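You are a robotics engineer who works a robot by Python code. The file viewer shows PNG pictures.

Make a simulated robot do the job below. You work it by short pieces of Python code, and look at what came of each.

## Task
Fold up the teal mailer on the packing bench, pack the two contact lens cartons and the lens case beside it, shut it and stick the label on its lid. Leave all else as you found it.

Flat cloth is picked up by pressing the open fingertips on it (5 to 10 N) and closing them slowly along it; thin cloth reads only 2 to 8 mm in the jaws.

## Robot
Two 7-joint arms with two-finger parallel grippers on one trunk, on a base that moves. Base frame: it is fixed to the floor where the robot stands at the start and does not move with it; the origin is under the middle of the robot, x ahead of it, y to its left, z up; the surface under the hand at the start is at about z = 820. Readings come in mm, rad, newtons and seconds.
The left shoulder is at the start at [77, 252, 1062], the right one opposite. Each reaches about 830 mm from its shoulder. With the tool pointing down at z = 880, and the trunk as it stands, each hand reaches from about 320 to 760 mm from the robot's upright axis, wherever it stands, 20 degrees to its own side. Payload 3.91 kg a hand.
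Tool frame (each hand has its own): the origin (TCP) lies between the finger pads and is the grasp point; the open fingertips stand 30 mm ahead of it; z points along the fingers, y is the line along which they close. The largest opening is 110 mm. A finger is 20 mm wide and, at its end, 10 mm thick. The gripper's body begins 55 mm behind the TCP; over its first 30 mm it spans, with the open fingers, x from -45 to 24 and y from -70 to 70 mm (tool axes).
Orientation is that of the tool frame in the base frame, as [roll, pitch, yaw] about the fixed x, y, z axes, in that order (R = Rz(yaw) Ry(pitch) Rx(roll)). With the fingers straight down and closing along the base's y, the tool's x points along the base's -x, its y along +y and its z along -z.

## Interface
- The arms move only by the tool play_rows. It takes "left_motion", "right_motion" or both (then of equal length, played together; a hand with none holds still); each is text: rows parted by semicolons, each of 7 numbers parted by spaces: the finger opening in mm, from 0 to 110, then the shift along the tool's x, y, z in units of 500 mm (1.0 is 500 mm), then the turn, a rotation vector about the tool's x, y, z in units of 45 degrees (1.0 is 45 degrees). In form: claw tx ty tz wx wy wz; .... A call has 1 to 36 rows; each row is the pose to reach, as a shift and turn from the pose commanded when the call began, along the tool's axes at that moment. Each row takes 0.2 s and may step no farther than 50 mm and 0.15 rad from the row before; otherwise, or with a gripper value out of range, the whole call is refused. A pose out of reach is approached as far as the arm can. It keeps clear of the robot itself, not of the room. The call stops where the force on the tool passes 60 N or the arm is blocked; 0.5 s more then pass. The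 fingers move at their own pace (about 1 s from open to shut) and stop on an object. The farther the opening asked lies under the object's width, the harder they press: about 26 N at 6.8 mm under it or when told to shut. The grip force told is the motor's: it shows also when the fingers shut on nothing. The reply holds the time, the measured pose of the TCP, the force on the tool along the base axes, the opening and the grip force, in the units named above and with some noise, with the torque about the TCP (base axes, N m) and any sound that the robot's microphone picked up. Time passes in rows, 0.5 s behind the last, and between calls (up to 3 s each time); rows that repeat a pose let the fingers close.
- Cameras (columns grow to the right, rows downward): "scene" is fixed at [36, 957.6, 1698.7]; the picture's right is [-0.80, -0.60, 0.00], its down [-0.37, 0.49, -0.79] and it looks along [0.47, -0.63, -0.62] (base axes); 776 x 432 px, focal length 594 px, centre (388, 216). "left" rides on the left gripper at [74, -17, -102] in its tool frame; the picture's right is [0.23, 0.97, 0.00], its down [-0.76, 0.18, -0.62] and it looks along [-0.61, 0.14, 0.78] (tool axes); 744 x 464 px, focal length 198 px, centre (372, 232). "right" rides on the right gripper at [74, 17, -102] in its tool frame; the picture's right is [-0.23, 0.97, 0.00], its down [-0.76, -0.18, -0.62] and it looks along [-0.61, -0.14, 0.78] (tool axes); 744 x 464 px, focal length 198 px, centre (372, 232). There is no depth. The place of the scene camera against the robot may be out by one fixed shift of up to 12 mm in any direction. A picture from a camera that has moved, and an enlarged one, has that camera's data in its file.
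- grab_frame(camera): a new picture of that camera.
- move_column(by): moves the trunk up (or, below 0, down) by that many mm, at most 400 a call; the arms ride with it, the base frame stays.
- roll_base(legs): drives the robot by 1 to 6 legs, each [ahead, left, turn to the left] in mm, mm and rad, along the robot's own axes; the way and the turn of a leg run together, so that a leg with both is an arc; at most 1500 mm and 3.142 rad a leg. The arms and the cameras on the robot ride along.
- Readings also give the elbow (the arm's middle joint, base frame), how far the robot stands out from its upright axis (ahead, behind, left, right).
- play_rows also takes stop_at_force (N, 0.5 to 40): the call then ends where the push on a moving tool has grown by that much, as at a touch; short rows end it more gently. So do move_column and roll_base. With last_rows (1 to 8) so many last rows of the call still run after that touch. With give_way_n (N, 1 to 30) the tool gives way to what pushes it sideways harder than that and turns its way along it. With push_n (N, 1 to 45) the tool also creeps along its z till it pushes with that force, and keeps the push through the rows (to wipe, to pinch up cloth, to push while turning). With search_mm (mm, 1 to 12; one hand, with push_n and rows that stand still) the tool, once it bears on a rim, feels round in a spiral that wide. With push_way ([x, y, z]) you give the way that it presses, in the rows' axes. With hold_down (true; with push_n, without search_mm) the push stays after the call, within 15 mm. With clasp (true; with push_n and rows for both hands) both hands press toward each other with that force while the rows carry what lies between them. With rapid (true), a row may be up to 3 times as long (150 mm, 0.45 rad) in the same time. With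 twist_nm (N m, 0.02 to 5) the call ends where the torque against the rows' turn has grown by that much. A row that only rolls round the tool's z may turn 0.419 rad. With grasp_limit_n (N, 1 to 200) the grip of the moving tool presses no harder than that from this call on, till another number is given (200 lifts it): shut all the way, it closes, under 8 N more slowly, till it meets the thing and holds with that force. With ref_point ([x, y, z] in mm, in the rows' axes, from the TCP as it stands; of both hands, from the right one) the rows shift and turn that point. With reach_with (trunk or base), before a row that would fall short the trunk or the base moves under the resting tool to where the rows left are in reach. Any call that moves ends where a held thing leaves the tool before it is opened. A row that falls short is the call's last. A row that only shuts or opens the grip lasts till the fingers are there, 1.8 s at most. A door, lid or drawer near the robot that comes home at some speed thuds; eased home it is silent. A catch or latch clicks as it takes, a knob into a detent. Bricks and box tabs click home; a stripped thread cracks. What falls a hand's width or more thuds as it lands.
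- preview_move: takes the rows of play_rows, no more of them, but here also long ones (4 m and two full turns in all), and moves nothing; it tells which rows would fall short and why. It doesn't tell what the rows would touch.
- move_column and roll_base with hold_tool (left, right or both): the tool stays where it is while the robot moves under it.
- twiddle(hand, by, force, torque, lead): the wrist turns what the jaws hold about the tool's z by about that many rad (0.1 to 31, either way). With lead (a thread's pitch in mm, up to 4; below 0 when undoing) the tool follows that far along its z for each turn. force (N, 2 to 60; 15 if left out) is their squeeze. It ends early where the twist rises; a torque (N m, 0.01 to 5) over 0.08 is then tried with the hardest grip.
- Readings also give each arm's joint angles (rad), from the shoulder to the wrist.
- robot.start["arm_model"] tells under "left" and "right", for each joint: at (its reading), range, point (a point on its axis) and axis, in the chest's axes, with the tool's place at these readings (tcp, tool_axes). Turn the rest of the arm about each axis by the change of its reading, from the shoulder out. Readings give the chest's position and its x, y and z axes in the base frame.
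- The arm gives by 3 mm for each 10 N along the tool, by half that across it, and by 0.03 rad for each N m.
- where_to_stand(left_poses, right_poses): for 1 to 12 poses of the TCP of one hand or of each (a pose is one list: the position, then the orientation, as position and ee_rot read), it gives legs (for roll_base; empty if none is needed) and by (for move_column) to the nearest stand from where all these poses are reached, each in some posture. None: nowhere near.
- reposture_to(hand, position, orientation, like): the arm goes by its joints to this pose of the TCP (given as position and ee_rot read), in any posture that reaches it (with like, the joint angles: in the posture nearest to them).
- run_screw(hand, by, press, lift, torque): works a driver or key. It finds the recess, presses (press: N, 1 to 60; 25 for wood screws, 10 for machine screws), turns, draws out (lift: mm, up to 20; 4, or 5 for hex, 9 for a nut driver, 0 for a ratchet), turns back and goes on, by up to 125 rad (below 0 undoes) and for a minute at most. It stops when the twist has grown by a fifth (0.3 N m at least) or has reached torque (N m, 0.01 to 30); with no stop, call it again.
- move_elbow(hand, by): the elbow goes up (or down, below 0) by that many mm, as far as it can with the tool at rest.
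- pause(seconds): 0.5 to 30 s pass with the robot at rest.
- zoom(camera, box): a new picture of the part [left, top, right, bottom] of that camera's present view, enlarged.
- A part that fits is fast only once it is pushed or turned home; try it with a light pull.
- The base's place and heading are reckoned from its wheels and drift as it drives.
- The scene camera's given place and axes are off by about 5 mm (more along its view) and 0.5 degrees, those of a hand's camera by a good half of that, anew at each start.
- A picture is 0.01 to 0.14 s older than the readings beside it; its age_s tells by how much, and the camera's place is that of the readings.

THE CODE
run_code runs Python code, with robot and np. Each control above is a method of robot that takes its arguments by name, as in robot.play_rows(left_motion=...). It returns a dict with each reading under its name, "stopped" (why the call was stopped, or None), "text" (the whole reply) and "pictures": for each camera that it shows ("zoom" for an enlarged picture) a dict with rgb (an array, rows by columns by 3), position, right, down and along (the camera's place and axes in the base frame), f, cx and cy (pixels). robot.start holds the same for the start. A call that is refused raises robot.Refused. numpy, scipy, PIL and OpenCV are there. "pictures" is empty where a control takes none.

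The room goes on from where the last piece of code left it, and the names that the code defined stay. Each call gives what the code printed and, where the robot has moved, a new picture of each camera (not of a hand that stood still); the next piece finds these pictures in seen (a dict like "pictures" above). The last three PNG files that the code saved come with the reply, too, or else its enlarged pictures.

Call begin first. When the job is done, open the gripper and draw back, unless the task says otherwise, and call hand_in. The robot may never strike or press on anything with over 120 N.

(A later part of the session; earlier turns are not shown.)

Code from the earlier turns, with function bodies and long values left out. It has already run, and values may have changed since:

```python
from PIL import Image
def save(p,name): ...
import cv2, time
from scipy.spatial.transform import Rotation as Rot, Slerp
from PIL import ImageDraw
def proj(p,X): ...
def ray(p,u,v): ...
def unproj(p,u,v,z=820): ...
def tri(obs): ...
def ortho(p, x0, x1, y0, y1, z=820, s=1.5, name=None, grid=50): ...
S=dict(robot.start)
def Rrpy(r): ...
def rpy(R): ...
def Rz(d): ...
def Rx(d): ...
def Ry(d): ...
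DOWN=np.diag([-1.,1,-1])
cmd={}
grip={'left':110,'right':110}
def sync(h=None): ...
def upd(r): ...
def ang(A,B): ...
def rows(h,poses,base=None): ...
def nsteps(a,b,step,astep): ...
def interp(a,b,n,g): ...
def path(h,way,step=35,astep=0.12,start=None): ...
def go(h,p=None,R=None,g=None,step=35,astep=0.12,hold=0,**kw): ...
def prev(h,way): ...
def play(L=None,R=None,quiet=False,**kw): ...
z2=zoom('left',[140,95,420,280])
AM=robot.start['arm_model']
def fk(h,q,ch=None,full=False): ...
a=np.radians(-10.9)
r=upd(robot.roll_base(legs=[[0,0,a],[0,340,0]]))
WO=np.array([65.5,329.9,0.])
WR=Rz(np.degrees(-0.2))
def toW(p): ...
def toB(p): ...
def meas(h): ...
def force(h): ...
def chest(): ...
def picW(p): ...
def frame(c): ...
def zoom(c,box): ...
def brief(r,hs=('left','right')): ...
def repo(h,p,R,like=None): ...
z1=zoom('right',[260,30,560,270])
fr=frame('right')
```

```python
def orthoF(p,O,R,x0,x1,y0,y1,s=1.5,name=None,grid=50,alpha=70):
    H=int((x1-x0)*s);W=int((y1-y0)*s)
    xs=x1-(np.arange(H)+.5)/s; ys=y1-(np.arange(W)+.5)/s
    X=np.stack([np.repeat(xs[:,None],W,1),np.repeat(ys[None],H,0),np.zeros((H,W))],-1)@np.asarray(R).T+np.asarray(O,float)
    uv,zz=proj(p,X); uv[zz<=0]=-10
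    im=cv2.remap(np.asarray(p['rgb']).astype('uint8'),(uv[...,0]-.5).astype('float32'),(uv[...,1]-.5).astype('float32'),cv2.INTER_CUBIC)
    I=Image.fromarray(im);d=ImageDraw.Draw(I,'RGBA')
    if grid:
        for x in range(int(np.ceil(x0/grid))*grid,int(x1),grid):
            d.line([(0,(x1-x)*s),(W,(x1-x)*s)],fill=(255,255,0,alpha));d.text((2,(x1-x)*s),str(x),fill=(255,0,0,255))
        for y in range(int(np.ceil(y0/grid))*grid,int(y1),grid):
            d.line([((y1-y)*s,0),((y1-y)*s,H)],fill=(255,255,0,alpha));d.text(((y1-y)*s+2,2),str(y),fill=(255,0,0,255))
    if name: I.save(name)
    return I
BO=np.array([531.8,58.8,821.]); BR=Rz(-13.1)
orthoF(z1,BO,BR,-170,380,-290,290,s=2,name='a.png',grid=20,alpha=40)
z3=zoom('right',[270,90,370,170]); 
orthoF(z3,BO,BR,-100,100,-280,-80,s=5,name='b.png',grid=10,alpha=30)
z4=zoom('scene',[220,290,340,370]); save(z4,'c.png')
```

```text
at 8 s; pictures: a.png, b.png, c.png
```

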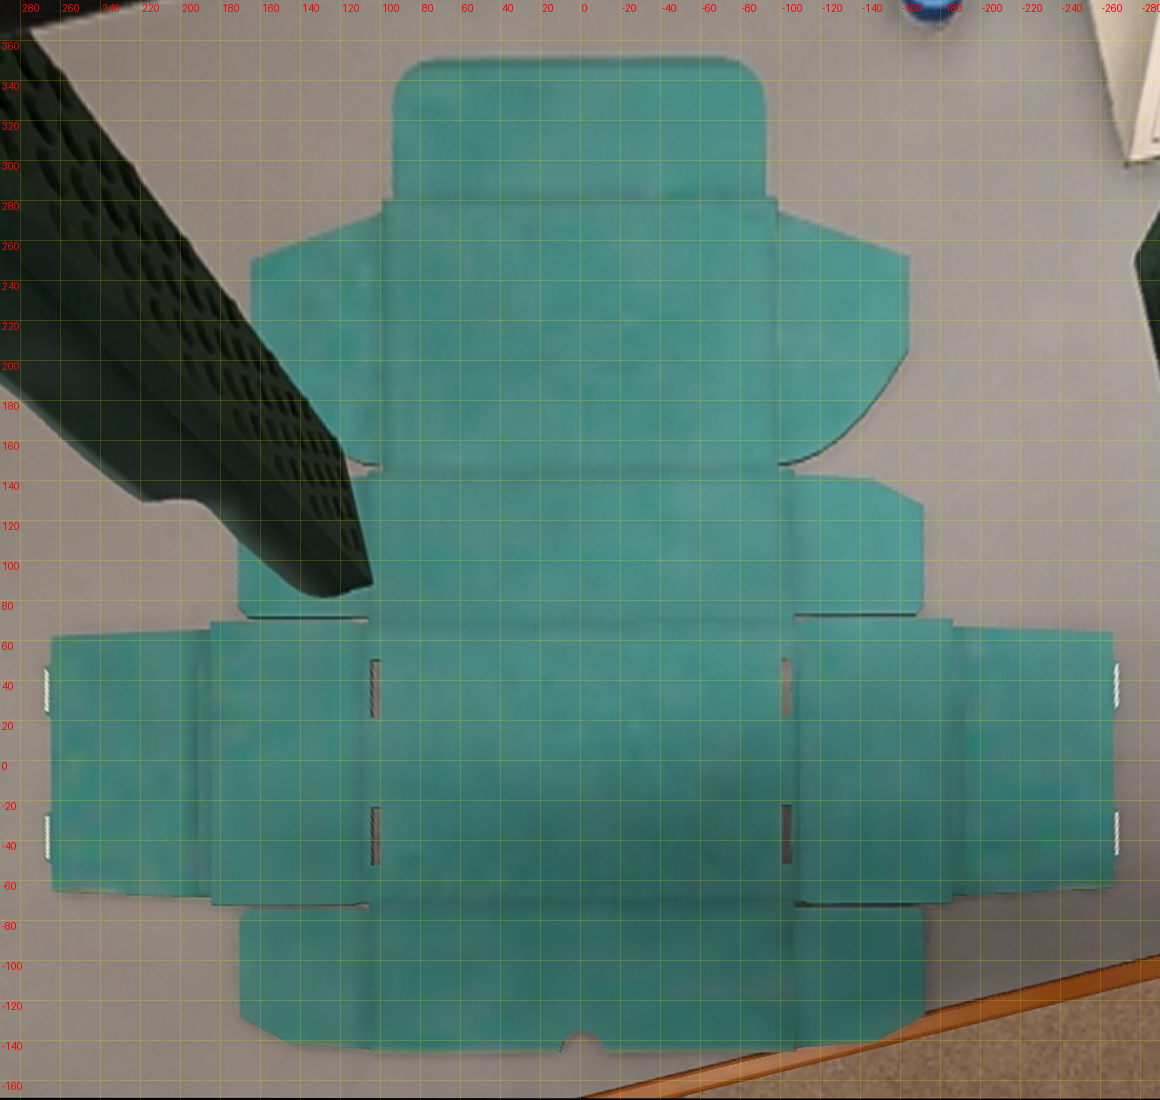

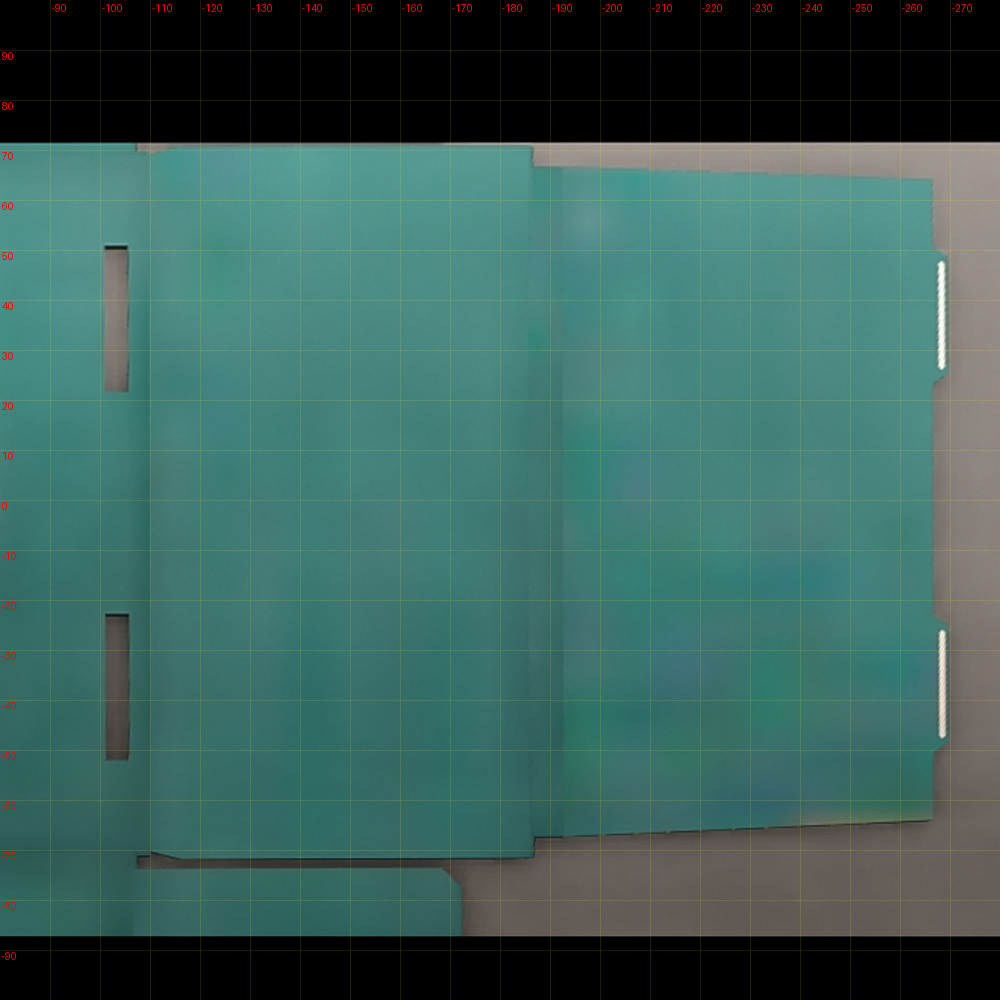

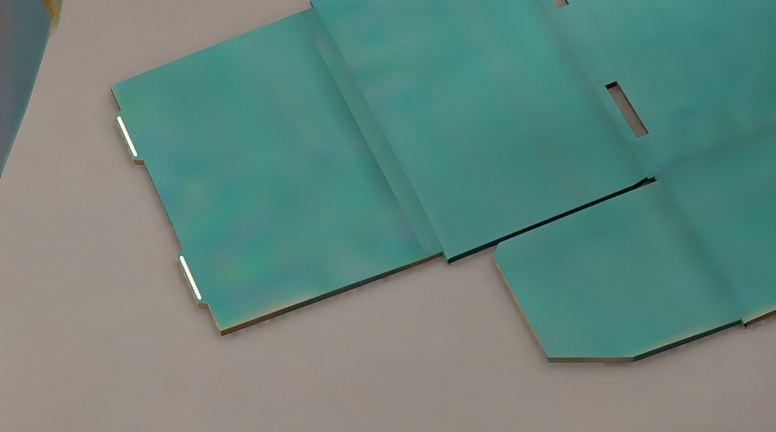

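```python
from scipy.optimize import least_squares
def ik(h,p,R,q0=None,ch=None,reg=0.3):
    m=AM[h]; lo,hi=np.array(m['range']).T
    q0=np.clip(np.array(S[h+'_joint angles'] if q0 is None else q0,float),lo+1e-3,hi-1e-3)
    def f(q):
        P,RR=fk(h,q,ch); 
        return np.r_[P-p,200*Rot.from_matrix(RR@R.T).as_rotvec(),reg*(q-q0)]
    s=least_squares(f,q0,bounds=(lo,hi),max_nfev=60)
    return s.x,float(np.linalg.norm(s.fun[:6]))
def TR(z,y):
    z=np.array(z,float);z/=np.linalg.norm(z); y=np.array(y,float); y-=z*(y@z); y/=np.linalg.norm(y)
    return np.stack([np.cross(y,z),y,z],1)
print(meas('left'),meas('right'))
r=play(L=path('left',[([430,250,1000],DOWN,110)]),R=path('right',[([450,-100,1000],DOWN,110)]))
print(S['left_joint angles'],S['right_joint angles'])
r=go('right',[470,20,960],Rz(0)@DOWN,0,hold=4)
```

```text
(array([ 388.6,  419.8, 1155.7]), array([[-1., -0., -0.],
       [-0.,  1., -0.],
       [ 0., -0., -1.]])) (array([ 477.8,   -9. , 1189.3]), array([[-1., -0.,  0.],
       [-0.,  1., -0.],
       [-0., -0., -1.]]))
t=10 stop=None
  left p=[429.  248.7 996.3] F=[0.9 0.1 0.3] open=110.0 gf=0.1 dp=[-1.  -1.3 -3.7] da=0.2
  right p=[ 448.5 -101.7  998.4] F=[ 0.4 -0.  -0.3] open=110.3 gf=0.0 dp=[-1.5 -1.7 -1.6] da=0.2
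[2.456, 0.96, -1.831, 2.103, 1.798, -1.517, 1.11] [2.217, 0.543, -1.548, 1.925, 1.73, -1.623, 1.388]
t=11 stop=None
  right p=[468.2  19.4 957.9] F=[ 0.4  1.  -0.3] open=0.1 gf=20.2 dp=[-1.8 -0.6 -2.1] da=0.1
at 11 s; pictures: scene, right, left
```

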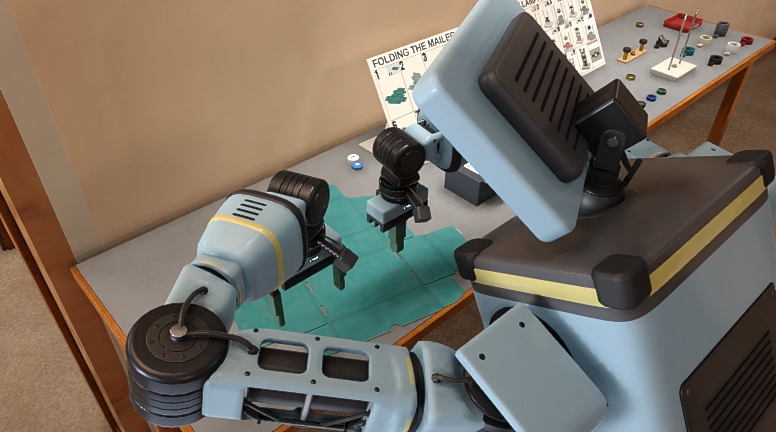

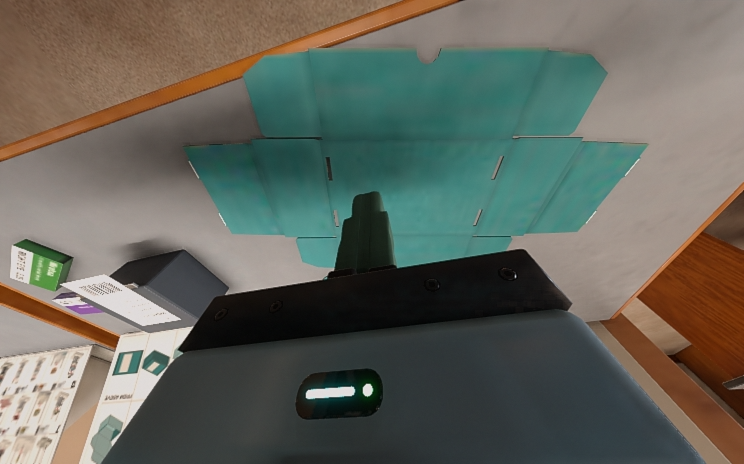

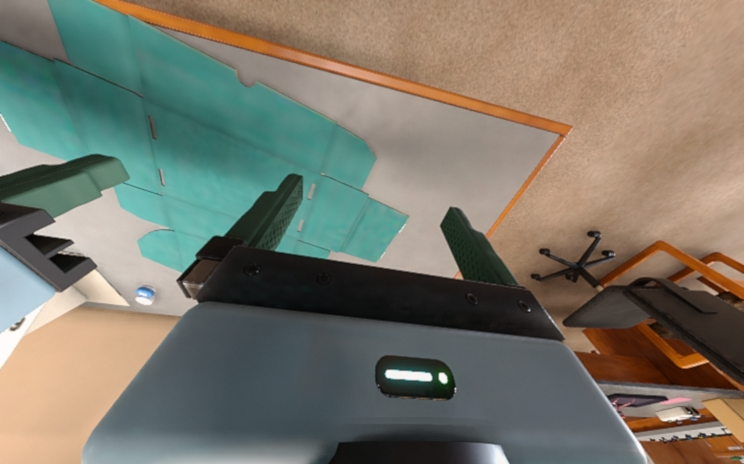

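```python
p,R=meas('right')
zs=zoom('scene',[360,190,440,260]); save(zs,'a.png')
zr=zoom('right',[310,180,430,290])
# plane x_tool=+10 (face toward the camera), picture up = -z tool
F=np.stack([-R[:,2],R[:,1],np.cross(-R[:,2],R[:,1])],1)
orthoF(zr,p+R[:,0]*10,F,-40,60,-40,40,s=8,name='b.png',grid=10)
zl=zoom('left',[0,130,150,260])
F=np.stack([-R[:,2],R[:,0],np.cross(-R[:,2],R[:,0])],1)
orthoF(zl,p+R[:,1]*10,F,-45,90,-50,50,s=6,name='c.png',grid=10)
```

```text
at 11 s; pictures: a.png, b.png, c.png
```

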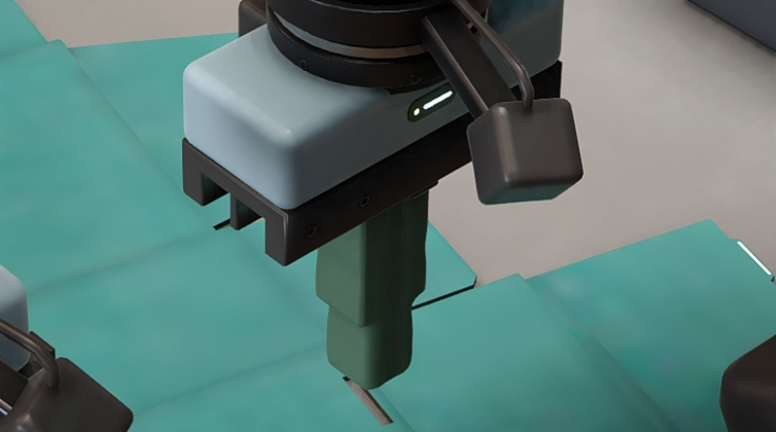

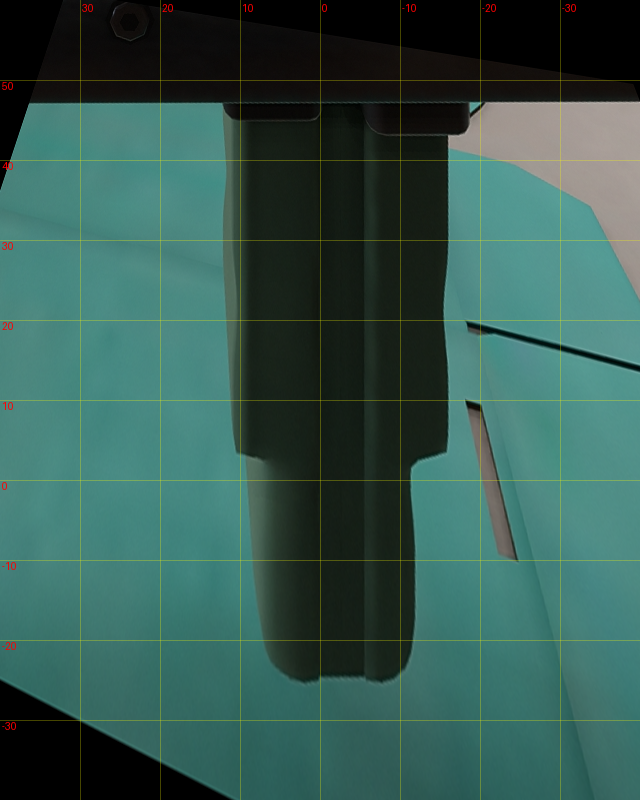

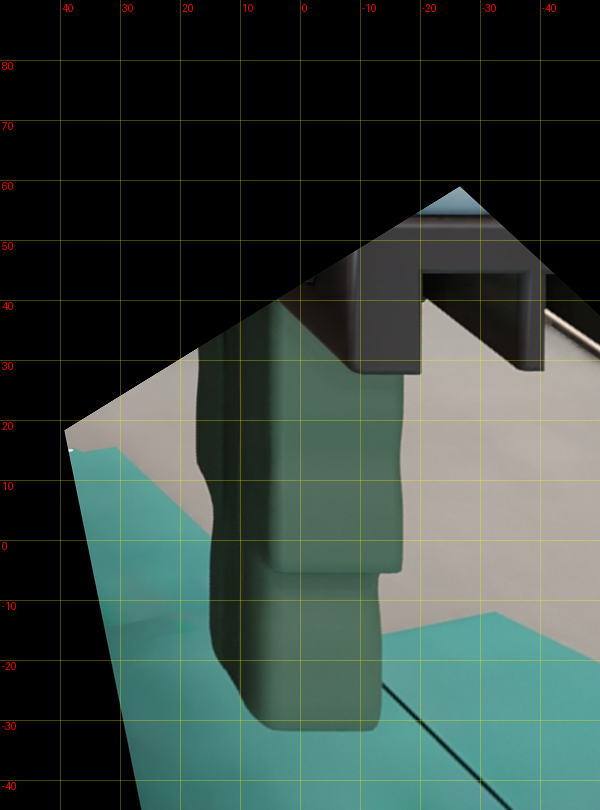

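```python
def touch(h,p,f=3,step=3,**kw):
    r=go(h,p,step=step,stop_at_force=f,quiet=True,**kw)
    return r
views=[]
def grabv(h,tag=''):
    p=frame(h); views.append((h,p,meas(h))); return p
grabv('right'); grabv('left')
go('right',[520,20,865],quiet=True); 
touch('right',[520,20,840])
r=upd(robot.pause(seconds=0.5)); brief(r,['right'])
play(R=path('right',[([520,20,880],DOWN),([470,-260,880],DOWN),([470,-260,862],DOWN)]),L=path('left',[([430,300,880],DOWN,0),([430,300,862],DOWN,0)]))
touch('right',[470,-260,840]); r=upd(robot.pause(seconds=0.5)); brief(r,['right'])
go('right',[470,-260,900],DOWN,quiet=True)
touch('left',[430,300,840]); r=upd(robot.pause(seconds=0.5)); brief(r,['left'])
go('left',[430,300,900],DOWN)
```

```text
t=14 stop=stopped in row 6 (right hand): the force on the tool changed by as much as was asked; the commanded pose now lies on the row's line, as far along as the tool got
  right p=[519.3  20.9 853.8] F=[0.3 0.3 0.9] open=0.1 gf=20.3 dp=[-0.7  0.9 13.8] da=0.1
  >> stopped in row 6 (right hand): the force on the tool changed by as much as was asked; the commanded pose now lies on the row's line, as far along as the tool got
t=15 stop=None
  right p=[519.3  20.9 853.8] F=[0.7 0.7 0.4] open=0.1 gf=19.8 dp=[0. 0. 0.] da=0.0
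t=17 stop=None
  left p=[431.1 298.  858.4] F=[ 0.1 -0.2 -0.6] open=0.1 gf=18.8 dp=[ 1.1 -2.  -3.6] da=0.3
  right p=[ 472.2 -260.5  861.3] F=[ 0.8 -0.   0.4] open=0.1 gf=20.1 dp=[ 2.2 -0.5 -0.7] da=0.1
t=19 stop=stopped in row 6 (right hand): the force on the tool changed by as much as was asked; the commanded pose now lies on the row's line, as far along as the tool got
  right p=[ 471.3 -260.2  850.4] F=[1.1 0.6 0.6] open=0.1 gf=20.6 dp=[ 1.3 -0.2 10.4] da=0.1
  >> stopped in row 6 (right hand): the force on the tool changed by as much as was asked; the commanded pose now lies on the row's line, as far along as the tool got
t=20 stop=None
  right p=[ 471.3 -260.3  850.4] F=[-0.2  0.5 -0.3] open=0.1 gf=20.1 dp=[ 0.  -0.1  0. ] da=0.0
t=22 stop=stopped in row 6 (left hand): the force on the tool changed by as much as was asked; the commanded pose now lies on the row's line, as far along as the tool got
  left p=[431.9 296.7 850.3] F=[ 0.3  0.7 -0.4] open=0.1 gf=18.6 dp=[ 1.9 -3.3 10.3] da=0.3
  >> stopped in row 6 (left hand): the force on the tool changed by as much as was asked; the commanded pose now lies on the row's line, as far along as the tool got
t=22 stop=None
  left p=[431.8 296.7 850.3] F=[ 1.3  0.3 -0.8] open=0.1 gf=19.0 dp=[-0.1 -0.   0. ] da=0.0
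t=23 stop=None
  left p=[427.7 302.1 901.7] F=[-0.6  0.1 -0.1] open=0.1 gf=18.9 dp=[-2.3  2.1  1.7] da=0.1
at 23 s; pictures: scene, right, left
```

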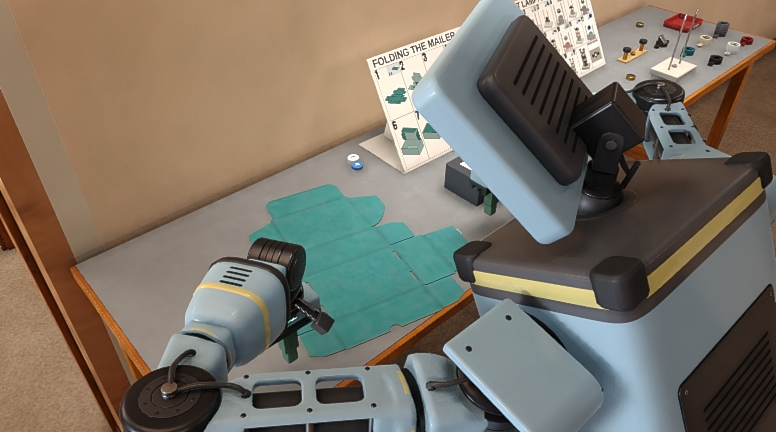

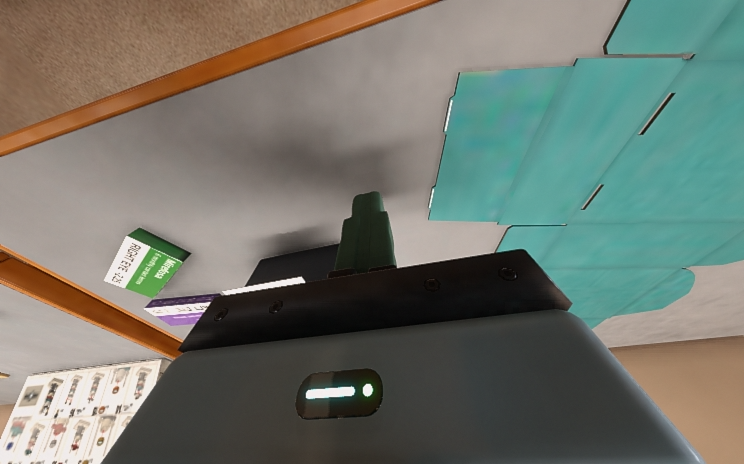

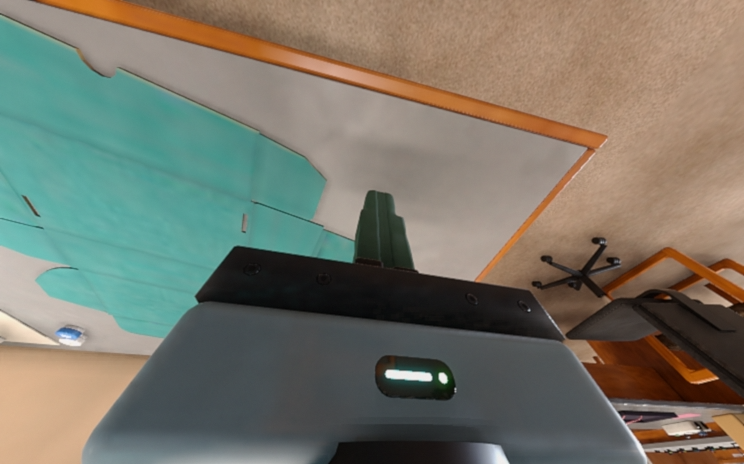

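```python
import re
def play(L=None,R=None,quiet=False,**kw):
    d={k:list(v) for k,v in (('left',L),('right',R)) if v}
    n=max(len(v) for v in d.values())
    for k in d: d[k]+= [d[k][-1]]*(n-len(d[k]))
    for i in range(0,n,36):
        a={k+'_motion':rows(k,v[i:i+36]) for k,v in d.items()}
        old={k:cmd[k] for k in d}
        r=upd(getattr(robot,'play_rows')(**a,**kw))
        for k,v in d.items():
            p,Rr,g=v[i:i+36][-1]; cmd[k]=(np.array(p,float),Rr); grip[k]=g
        r['bad']=bool(r['stopped']) or 'out of reach' in r['text'] or 'short by' in r['text']
        if r['bad']:
            r['text']='\n'.join(l for l in r['text'].split('\n') if l.strip()!=str(r['stopped']).strip())
            for k,v in d.items():
                pm,Rm=meas(k)
                if r['stopped'] and "row's line" in r['stopped']:
                    seq=[(old[k][0],old[k][1],grip[k])]+v[i:i+36]; best=None
                    for A,B in zip(seq[:-1],seq[1:]):
                        for P in interp(A[:2],B[:2],10,B[2]):
                            e=np.linalg.norm(P[0]-pm)+100*ang(P[1],Rm)
                            if best is None or e<best[0]: best=(e,P)
                    cmd[k]=(best[1][0],best[1][1])
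                else: sync(k)
            brief(r,list(d))
            return r
    if not quiet: brief(r,list(d))
    return r
def settle(h,n=2,tol=0.8):
    # in free air: find out where the command really is, and come to the wished pose
    tgt=cmd[h]
    for i in range(n):
        pm,Rm=meas(h)
        if np.linalg.norm(pm-tgt[0])<tol and ang(Rm,tgt[1])<0.006: break
        sync(h); play(**{h[0].upper():[(tgt[0],tgt[1],grip[h])]},quiet=True)
def still(h):
    upd(robot.pause(seconds=0.5)); return grabv(h)
views=[]
go('left',[400,420,1000],DOWN,quiet=True)
for p,R in [([470,-100,1000],DOWN),([470,40,1050],DOWN),([520,60,960],Rz(35)@DOWN),([560,-40,1000],Rz(80)@DOWN),([520,80,1050],Rz(-40)@DOWN),([520,20,1050],Ry(-25)@DOWN),([600,-150,960],Rz(70)@Ry(-30)@DOWN)]:
    r=go('right',p,R,quiet=True); still('right')
go('right',[450,-300,1020],DOWN,quiet=True)
for p,R in [([470,200,1000],DOWN),([470,60,1050],DOWN),([520,60,960],Rz(-35)@DOWN),([560,160,1000],Rz(-80)@DOWN),([520,60,1050],Rz(30)@DOWN),([520,100,1050],Ry(-25)@DOWN),([600,260,960],Rz(-70)@Ry(-30)@DOWN)]:
    r=go('left',p,R,quiet=True); still('left')
go('left',[400,430,1050],DOWN)
sc=zoom('scene',[215,170,480,370])
M=Image.new('RGB',(372*4,232*4))
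for i,(h,p,m) in enumerate(views): M.paste(Image.fromarray(p['rgb']).resize((372,232)),((i%4)*372,(i//4)*232))
M.save('a.png')
```

```text
t=67 stop=None
  left p=[ 398.4  429.8 1051.6] F=[-0.3  1.1  0.2] open=0.1 gf=19.4 dp=[-1.6 -0.2  1.6] da=0.3
at 67 s; pictures: scene, right, left, a.png
```

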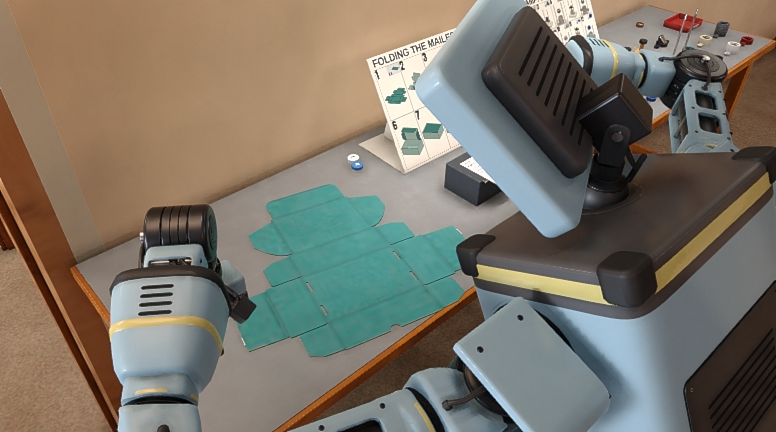

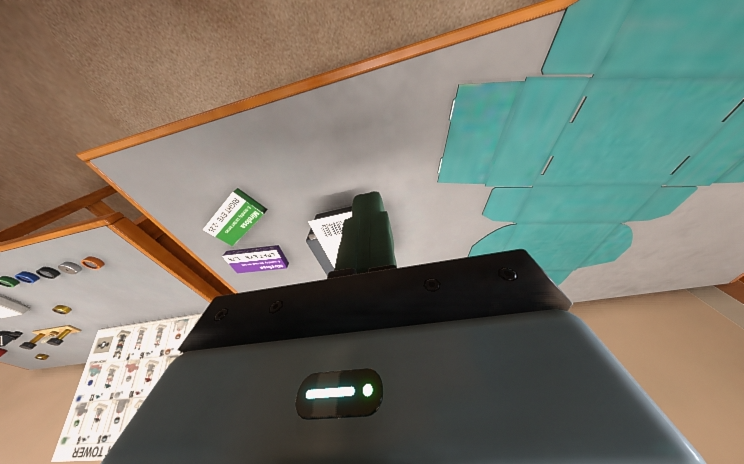

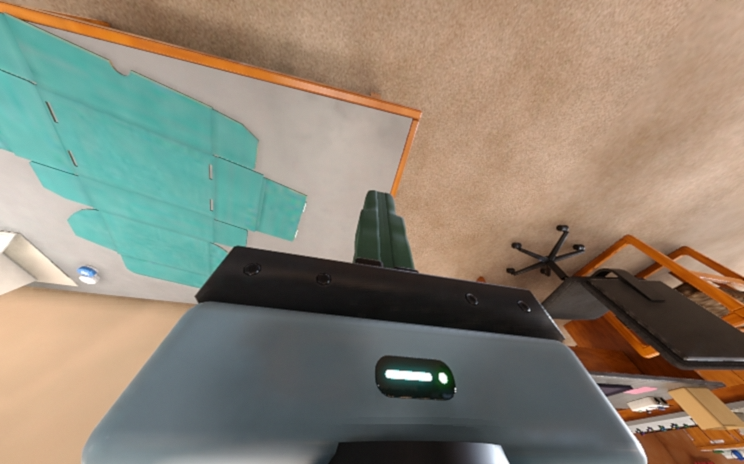

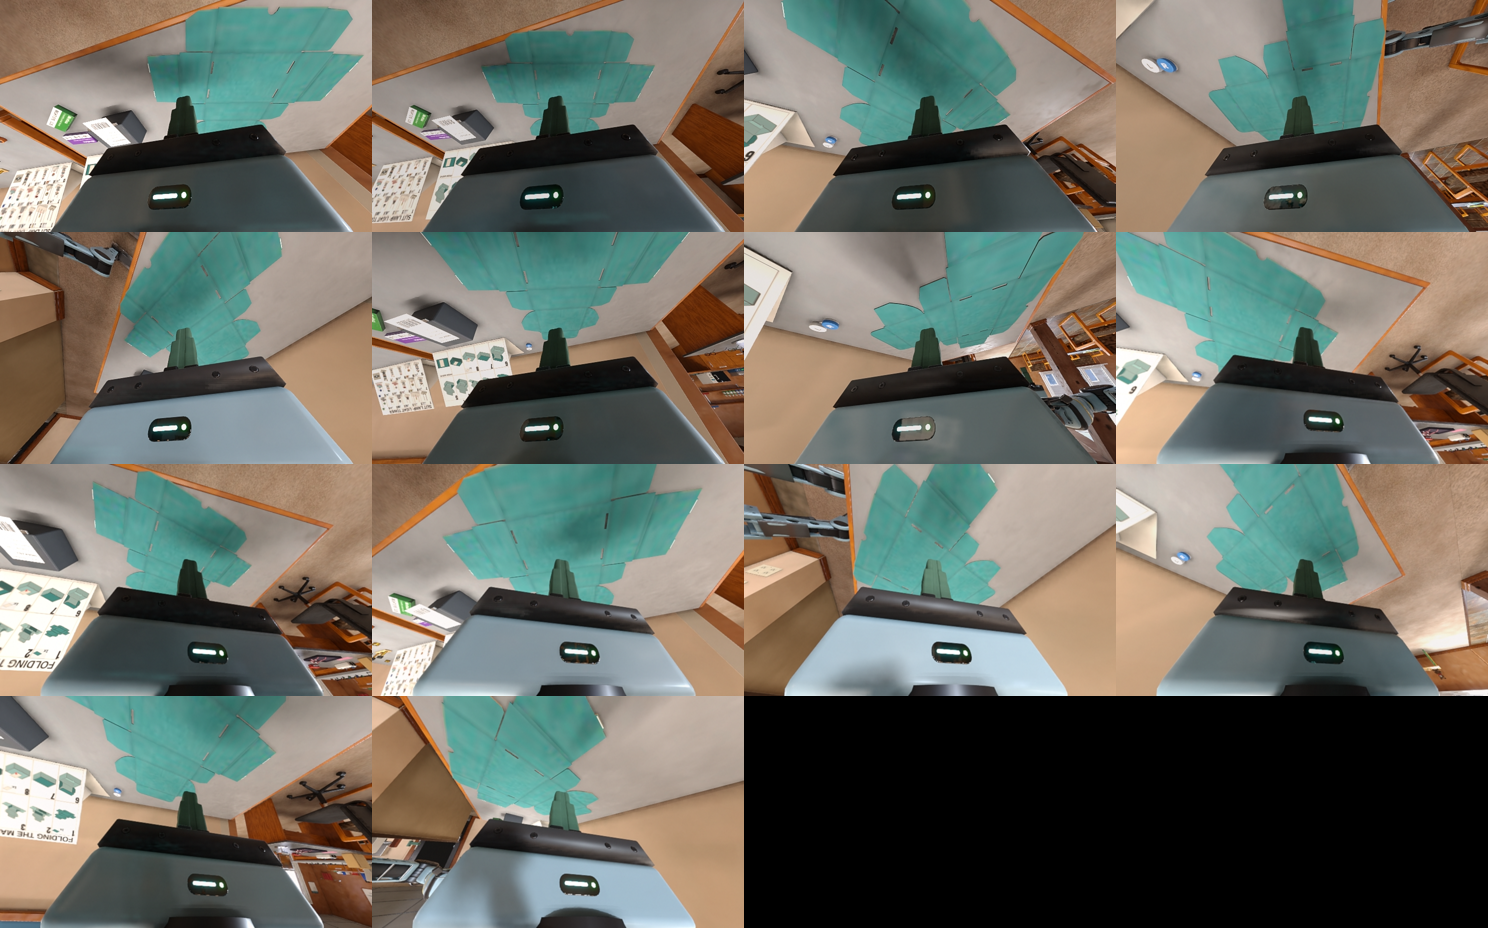

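```python
from scipy.ndimage import map_coordinates
# segments (half, b>0): p0,p1, outward normal, index of offset parameter
SEG=[((-145,16),(-145,102)),((-125,171.5),(-80,171.5)),((-67.4,195),(-64.2,262)),((-19,266),(19,266)),((64.2,262),(67.4,195)),((80,171.5),(125,171.5)),
     ((210,164.5),(247,164.5)),((254,158),(272,106)),((286,93),(324,93)),((351,70),(351,2))]
def tealness(rgb):
    a=np.asarray(rgb,float); return (a[...,1]-a[...,0])/(a.sum(-1)+30)*3
def corr(p,c):
    q=dict(p); C=np.stack([p['right'],p['down'],p['along']],1)
    q['position']=p['position']+C@c[:3]; C=C@Rot.from_rotvec(np.radians(c[3:6])).as_matrix()
    q['right'],q['down'],q['along']=C.T; return q
pts=[];nrm=[];sid=[]
for i,(p0,p1) in enumerate(SEG):
    p0=np.array(p0,float);p1=np.array(p1,float);d=p1-p0;L=np.linalg.norm(d);d/=L;n=np.array([-d[1],d[0]])
    for t in np.linspace(0,L,int(L/6)+1):
        for s in (1,-1):
            pts.append((p0+d*t)*[1,s]);nrm.append(n*[1,s]);sid.append(i)
pts=np.array(pts);nrm=np.array(nrm);sid=np.array(sid)
def l2w(ab,x,z): return np.c_[ab,np.zeros(len(ab))]@Rz(x[2]).T+[x[0],x[1],z]
def selfmask(h):
    m=np.zeros((464,744),'uint8')
    if h=='right': cv2.fillPoly(m,[np.array([[90,464],[175,350],[205,290],[322,268],[345,186],[386,184],[402,258],[528,243],[582,305],[715,464]])],1)
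    if h=='left': cv2.fillPoly(m,[np.array([[80,464],[190,295],[230,240],[348,255],[360,184],[396,186],[422,268],[540,285],[575,340],[660,464]])],1)
    return m
allv=[(h,p) for h,p,m in views]+[('scene',sc)]
def detect(h,p,x,off,rng):
    T=tealness(p['rgb']); ts=np.arange(-rng,rng+.01,0.25); out=[]; m=selfmask(h) if p['f']<200 else None
    for k in range(len(pts)):
        X=l2w(pts[k]+nrm[k]*(ts[:,None]+off[sid[k]]),x,822.7); uv,z=proj(p,X)
        if z.min()<0 or uv.min()<3 or uv[:,0].max()>T.shape[1]-3 or uv[:,1].max()>T.shape[0]-3: continue
        if m is not None and m[uv[:,1].astype(int),uv[:,0].astype(int)].any(): continue
        v=map_coordinates(T,[uv[:,1]-.5,uv[:,0]-.5],order=1)
        if v[:4].mean()<0.35 or v[-4:].mean()>0.05: continue
        thr=(v[:4].mean()+v[-4:].mean())/2; j=np.argmax(v<thr); w=(v[j-1]-thr)/(v[j-1]-v[j]+1e-9)
        out.append((k,*(uv[j-1]+(uv[j]-uv[j-1])*w)))
    return np.array(out)
x=np.r_[531.8,58.8,-13.1,np.zeros(18),np.zeros(len(SEG))]; ci={'left':3,'right':9,'scene':15}
def back(p,uv,z):
    d=p['along']+np.outer((uv[:,0]-p['cx'])/p['f'],p['right'])+np.outer((uv[:,1]-p['cy'])/p['f'],p['down'])
    return p['position']+d*((z-p['position'][2])/d[:,2])[:,None]
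x[15:18]=0
for it,rng in enumerate([22,14,9,6,5]):
    D=[detect(h,corr(p,x[ci[h]:ci[h]+6]),x,x[21:],rng if h=='scene' else min(rng,10)) for h,p in allv]
    def res(x,parts=False):
        o=[]
        for (h,p),d in zip(allv,D):
            if len(d)==0: o.append(np.zeros(0)); continue
            k=d[:,0].astype(int); q=corr(p,x[ci[h]:ci[h]+6]); X=back(q,d[:,1:],822.7)
            ab=((X-[x[0],x[1],0])@Rz(x[2]))[:,:2]
            o.append(((ab-pts[k])*nrm[k]).sum(1)-x[21:][sid[k]])
        if parts: return o
        return np.r_[np.concatenate(o),x[3:6]/3,x[6:9]/.3,x[9:12]/3,x[12:15]/.3,x[15:18]/12,x[18:21]/.5,x[21:]/2]
    x=least_squares(res,x,loss='soft_l1',f_scale=1).x
print([ (len(o),round(float(np.sqrt(np.mean(o**2))),2)) for o in res(x,True)])
print(x[:3]); print(np.round(x[3:21].reshape(3,6),2).tolist()); print(x[21:])
```

```text
[(102, 0.75), (121, 0.66), (76, 0.46), (113, 0.95), (104, 0.41), (88, 0.84), (104, 0.75), (88, 0.37), (123, 0.68), (89, 0.77), (97, 0.41), (96, 0.7), (86, 0.83), (85, 0.96), (169, 0.49)]
[526.9  60.7 -12.8]
[[-4.83, -2.26, -0.48, -0.28, 0.07, 0.24], [2.22, -2.5, 1.46, 0.02, 0.2, 0.01], [8.43, 1.86, 9.18, -0.46, 0.23, -0.24]]
[-4.2 -2.5 -3.5 -4.  -0.3 -2.2 -2.3 -2.8 -1.2 -3.5]
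at 67 s; pictures: none, as the robot has not moved
```

```python
CC={h:x[ci[h]:ci[h]+6].copy() for h in ci}
def frame(c): return corr(picW(robot.grab_frame(camera=c)['pictures'][c]),CC[c])
def zoom(c,box): return corr(picW(robot.zoom(camera=c,box=[int(b) for b in box])['pictures']['zoom']),CC[c])
BO=np.array([x[0],x[1],822.7]); BR=Rz(x[2])
orthoF(corr(z1,CC['right']),BO,BR,-160,370,-280,280,s=2,name='a.png',grid=20,alpha=40)
v=corr(views[9][1],CC['left'])
orthoF(v,BO,BR,-100,170,-280,280,s=2.5,name='b.png',grid=10,alpha=25)
orthoF(corr(z3,CC['right']),BO,BR,-100,100,-280,-80,s=5,name='c.png',grid=10,alpha=30)
```

```text
at 67 s; pictures: a.png, b.png, c.png
```

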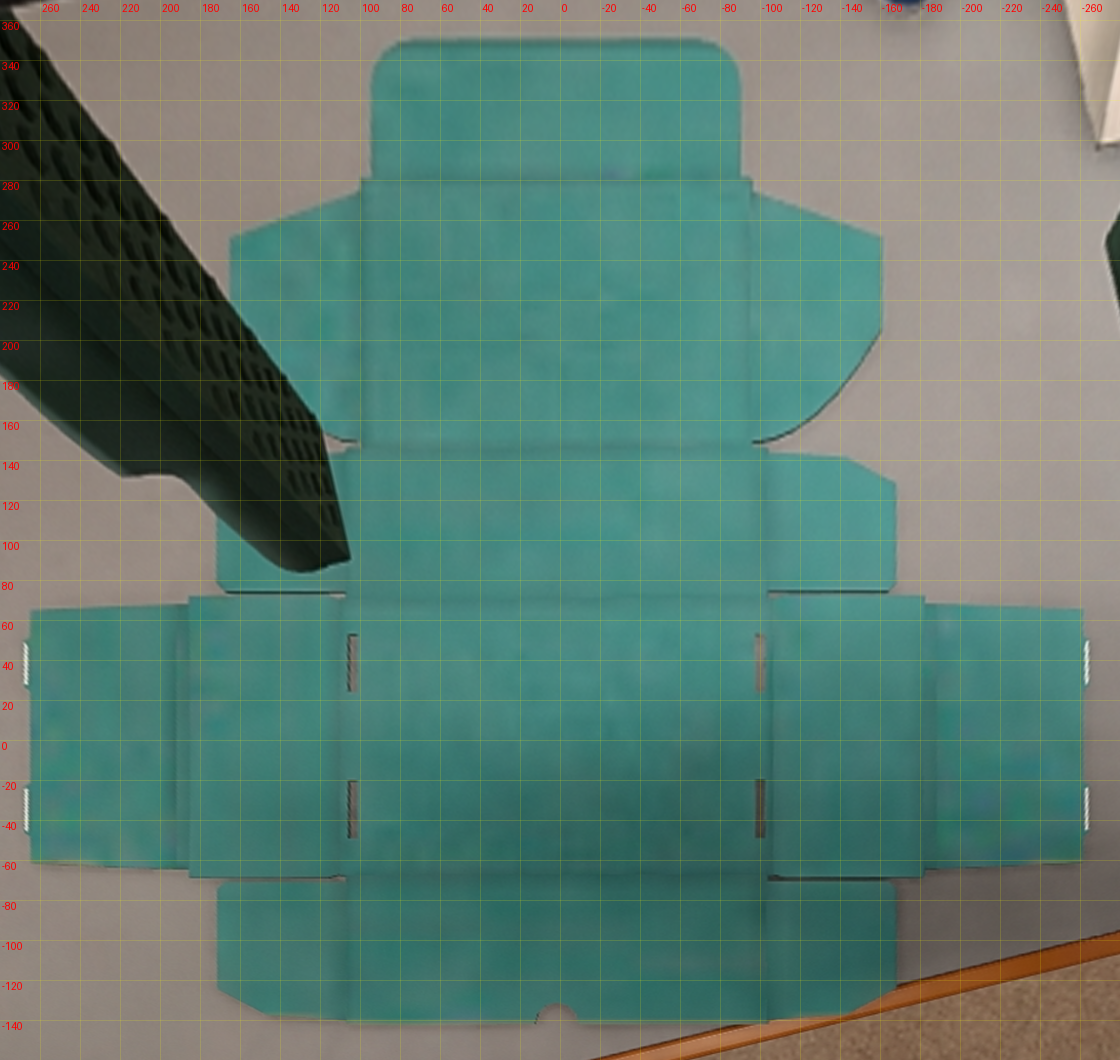

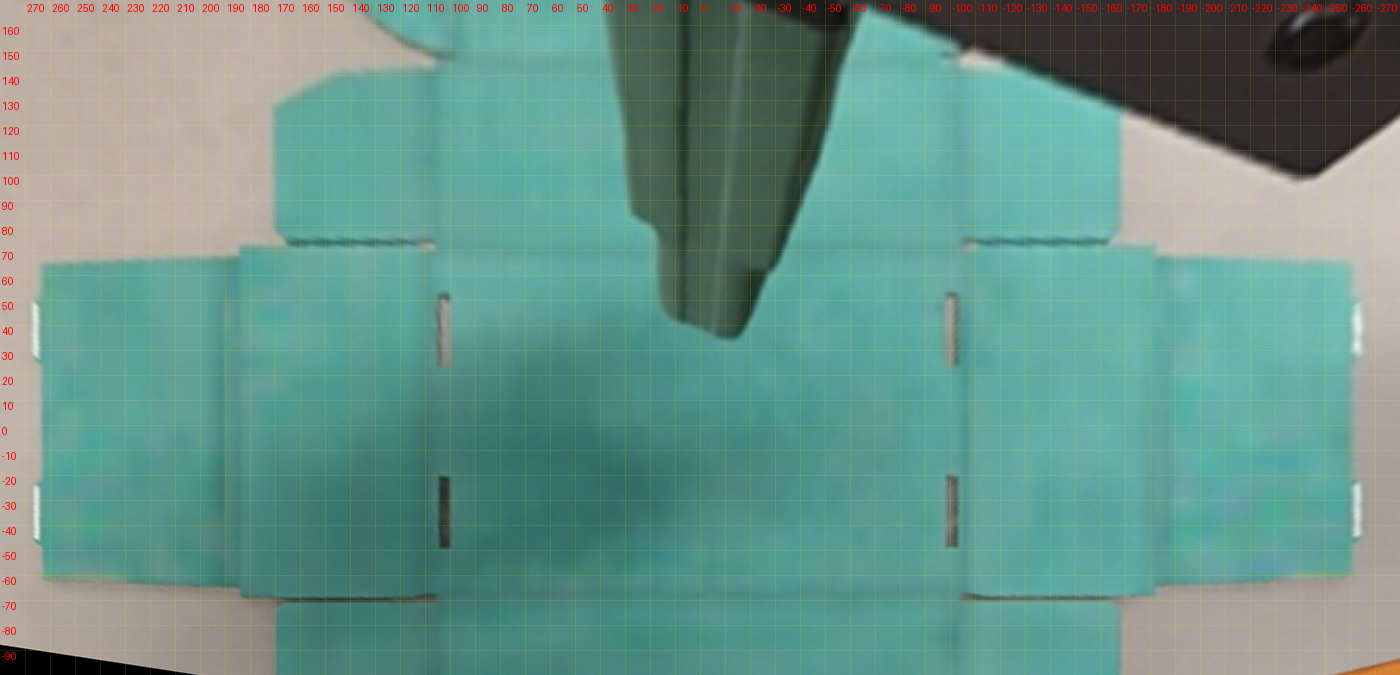

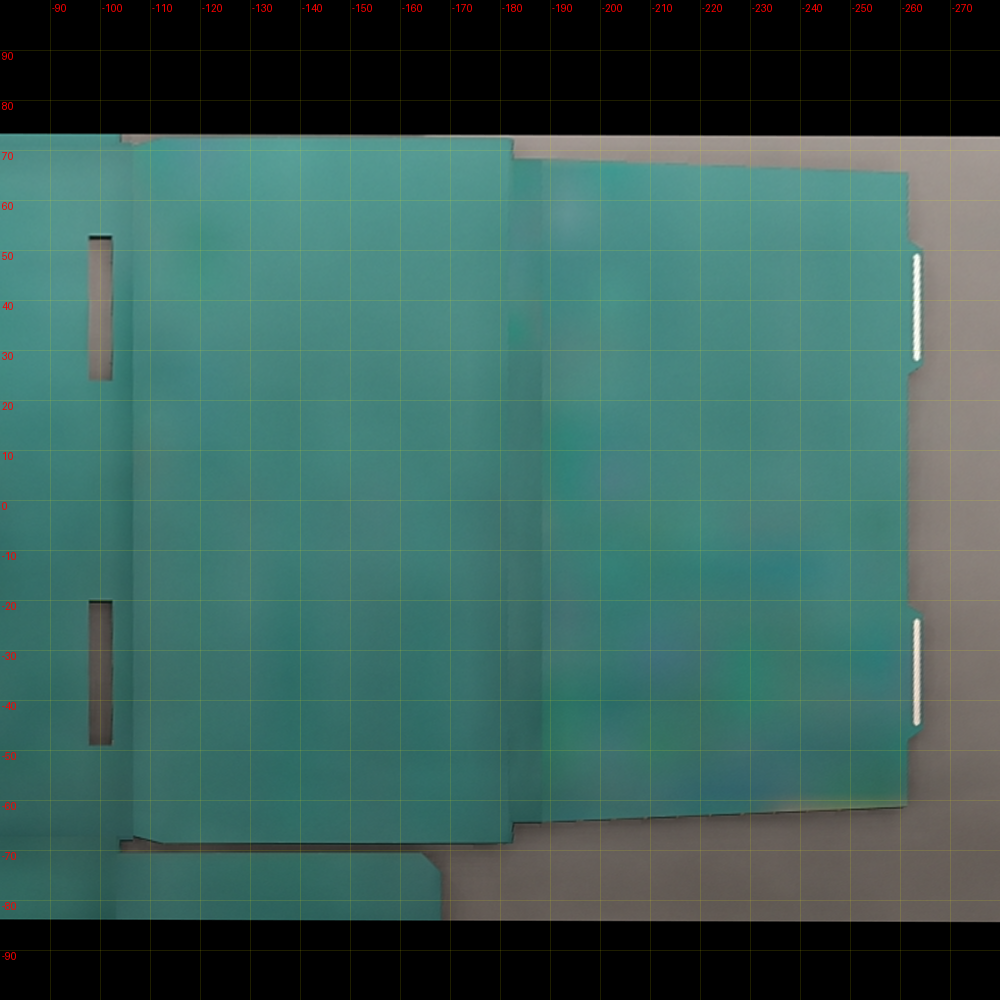

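```python
BO=BO+BR@np.array([1.8,0.5,0]); print(BO)
byaw=x[2]
# wire model of the mailer; angles in degrees
def model(O,yaw,A):
    g=lambda k:A.get(k,0)
    R0=Rz(yaw); out={}
    def T(par,pt,ax,a):
        Rp,tp=par; Rl=Rot.from_rotvec(np.array(ax,float)*np.radians(a)).as_matrix(); pt=np.array([*pt,-1.3])
        return Rp@Rl, tp+Rp@(pt-Rl@pt)
    def add(n,t,poly): out[n]=np.c_[np.array(poly,float),np.zeros(len(poly))]@t[0].T+t[1]; out['T'+n]=t
    base=(R0,np.array([O[0],O[1],822.7]))
    add('base',base,[(-69.5,108),(69.5,108),(69.5,-108),(-69.5,-108)])
    fr=T(base,(-69.5,0),(0,1,0),g('F')); add('F',fr,[(-69.5,104.7),(-143,104.7),(-143,-104.7),(-69.5,-104.7)])
    bk=T(base,(69.5,0),(0,-1,0),g('B')); add('B',bk,[(69.5,104.7),(144,104.7),(144,-104.7),(69.5,-104.7)])
    lid=T(bk,(144.5,0),(0,-1,0),g('L')); add('L',lid,[(144.5,97),(279,97),(279,-97),(144.5,-97)])
    tk=T(lid,(279,0),(0,-1,0),g('T')); add('T',tk,[(279,92),(328,92),(342,86),(348,72),(348,-72),(342,-86),(328,-92),(279,-92)])
    for s,n in ((1,'l'),(-1,'r')):
        m=lambda P:[(a,b*s) for a,b in P]
        add('FE'+n,T(fr,(0,104.7*s),(s,0,0),g('FE'+n)),m([(-72,104.7),(-72,165),(-76,169),(-126,169),(-139,145),(-142,104.7)]))
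        add('BE'+n,T(bk,(0,104.7*s),(s,0,0),g('BE'+n)),m([(72,104.7),(72,165),(76,169),(126,169),(139,145),(142,104.7)]))
        add('LF'+n,T(lid,(0,97*s),(s,0,0),g('LF'+n)),m([(147,97),(151,114),(163,131),(204,162.5),(250,162.5),(273,97)]))
        so=T(base,(0,108*s),(s,0,0),g('S'+n)); add('S'+n,so,m([(-70.5,108),(-70.5,183.5),(70.5,183.5),(70.5,108)]))
        sp=T(so,(0,183.5*s),(s,0,0),g('I'+n)/2); si=T(sp,(0,189.5*s),(s,0,0),g('I'+n)/2)
        add('I'+n,si,m([(-66.5,189.5),(-63.5,262.5),(-49,262.5),(-47,265.5),(-25,265.5),(-23,262.5),(23,262.5),(25,265.5),(47,265.5),(49,262.5),(63.5,262.5),(66.5,189.5)]))
        for t,q in ((1,'1'),(-1,'2')): add('slot'+n+q,base,m([(22*t,99),(50.5*t,99),(50.5*t,103.8),(22*t,103.8)]))
    return out
def overlay(p,Mo,name=None,k=1,only=None,col=(255,0,0,200)):
    I=Image.fromarray(np.asarray(p['rgb']).astype('uint8')); I=I.resize((int(I.width*k),int(I.height*k)),Image.BICUBIC); d=ImageDraw.Draw(I,'RGBA')
    for n,P in Mo.items():
        if isinstance(P,tuple) or (only and n not in only): continue
        uv,z=proj(p,P)
        if z.min()<5: continue
        d.line([tuple(u*k) for u in uv]+[tuple(uv[0]*k)],fill=col,width=1)
    if name: I.save(name)
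    return I
Rg=Rz(byaw)@DOWN
go('right',[BO[0],BO[1],900],Rg,100,quiet=True); go('right',[BO[0],BO[1],860],quiet=True); settle('right')
r=touch('right',[BO[0],BO[1],846],f=4,step=2)
p=cmd['right'][0]-[0,0,2.0]; go('right',p,hold=3)
z=p[2]
go('right',[505,20,z],Rz(0.9)@DOWN,step=8,astep=0.03,hold=2)
go('right',[505,20,900],quiet=True); go('right',[460,20,1060],DOWN,0)
v=frame('right'); overlay(v,model([505,20],0.9,{}),'a.png',k=1.6)
```

```text
[528.8  60.8 822.7]
t=73 stop=stopped in row 6 (right hand): the force on the tool changed by as much as was asked; the commanded pose now lies on the row's line, as far along as the tool got
  right p=[527.4  60.9 852.4] F=[ 0.3 -0.4  0.8] open=100.1 gf=0.1 dp=[-1.4  0.1 -0. ] da=0.5
t=74 stop=None
  right p=[527.2  60.5 852.3] F=[0.8 0.1 4.5] open=99.9 gf=0.0 dp=[-1.6 -0.3  1.9] da=0.5
t=76 stop=None
  right p=[504.2  20.  852.4] F=[0.1 1.5 5. ] open=99.7 gf=0.1 dp=[-0.8 -0.   2. ] da=0.4
t=78 stop=None
  right p=[ 458.2   20.3 1060.7] F=[ 0.3 -0.5 -0.9] open=0.0 gf=13.1 dp=[-1.8  0.3  0.7] da=0.7
at 78 s; pictures: scene, right, a.png
```

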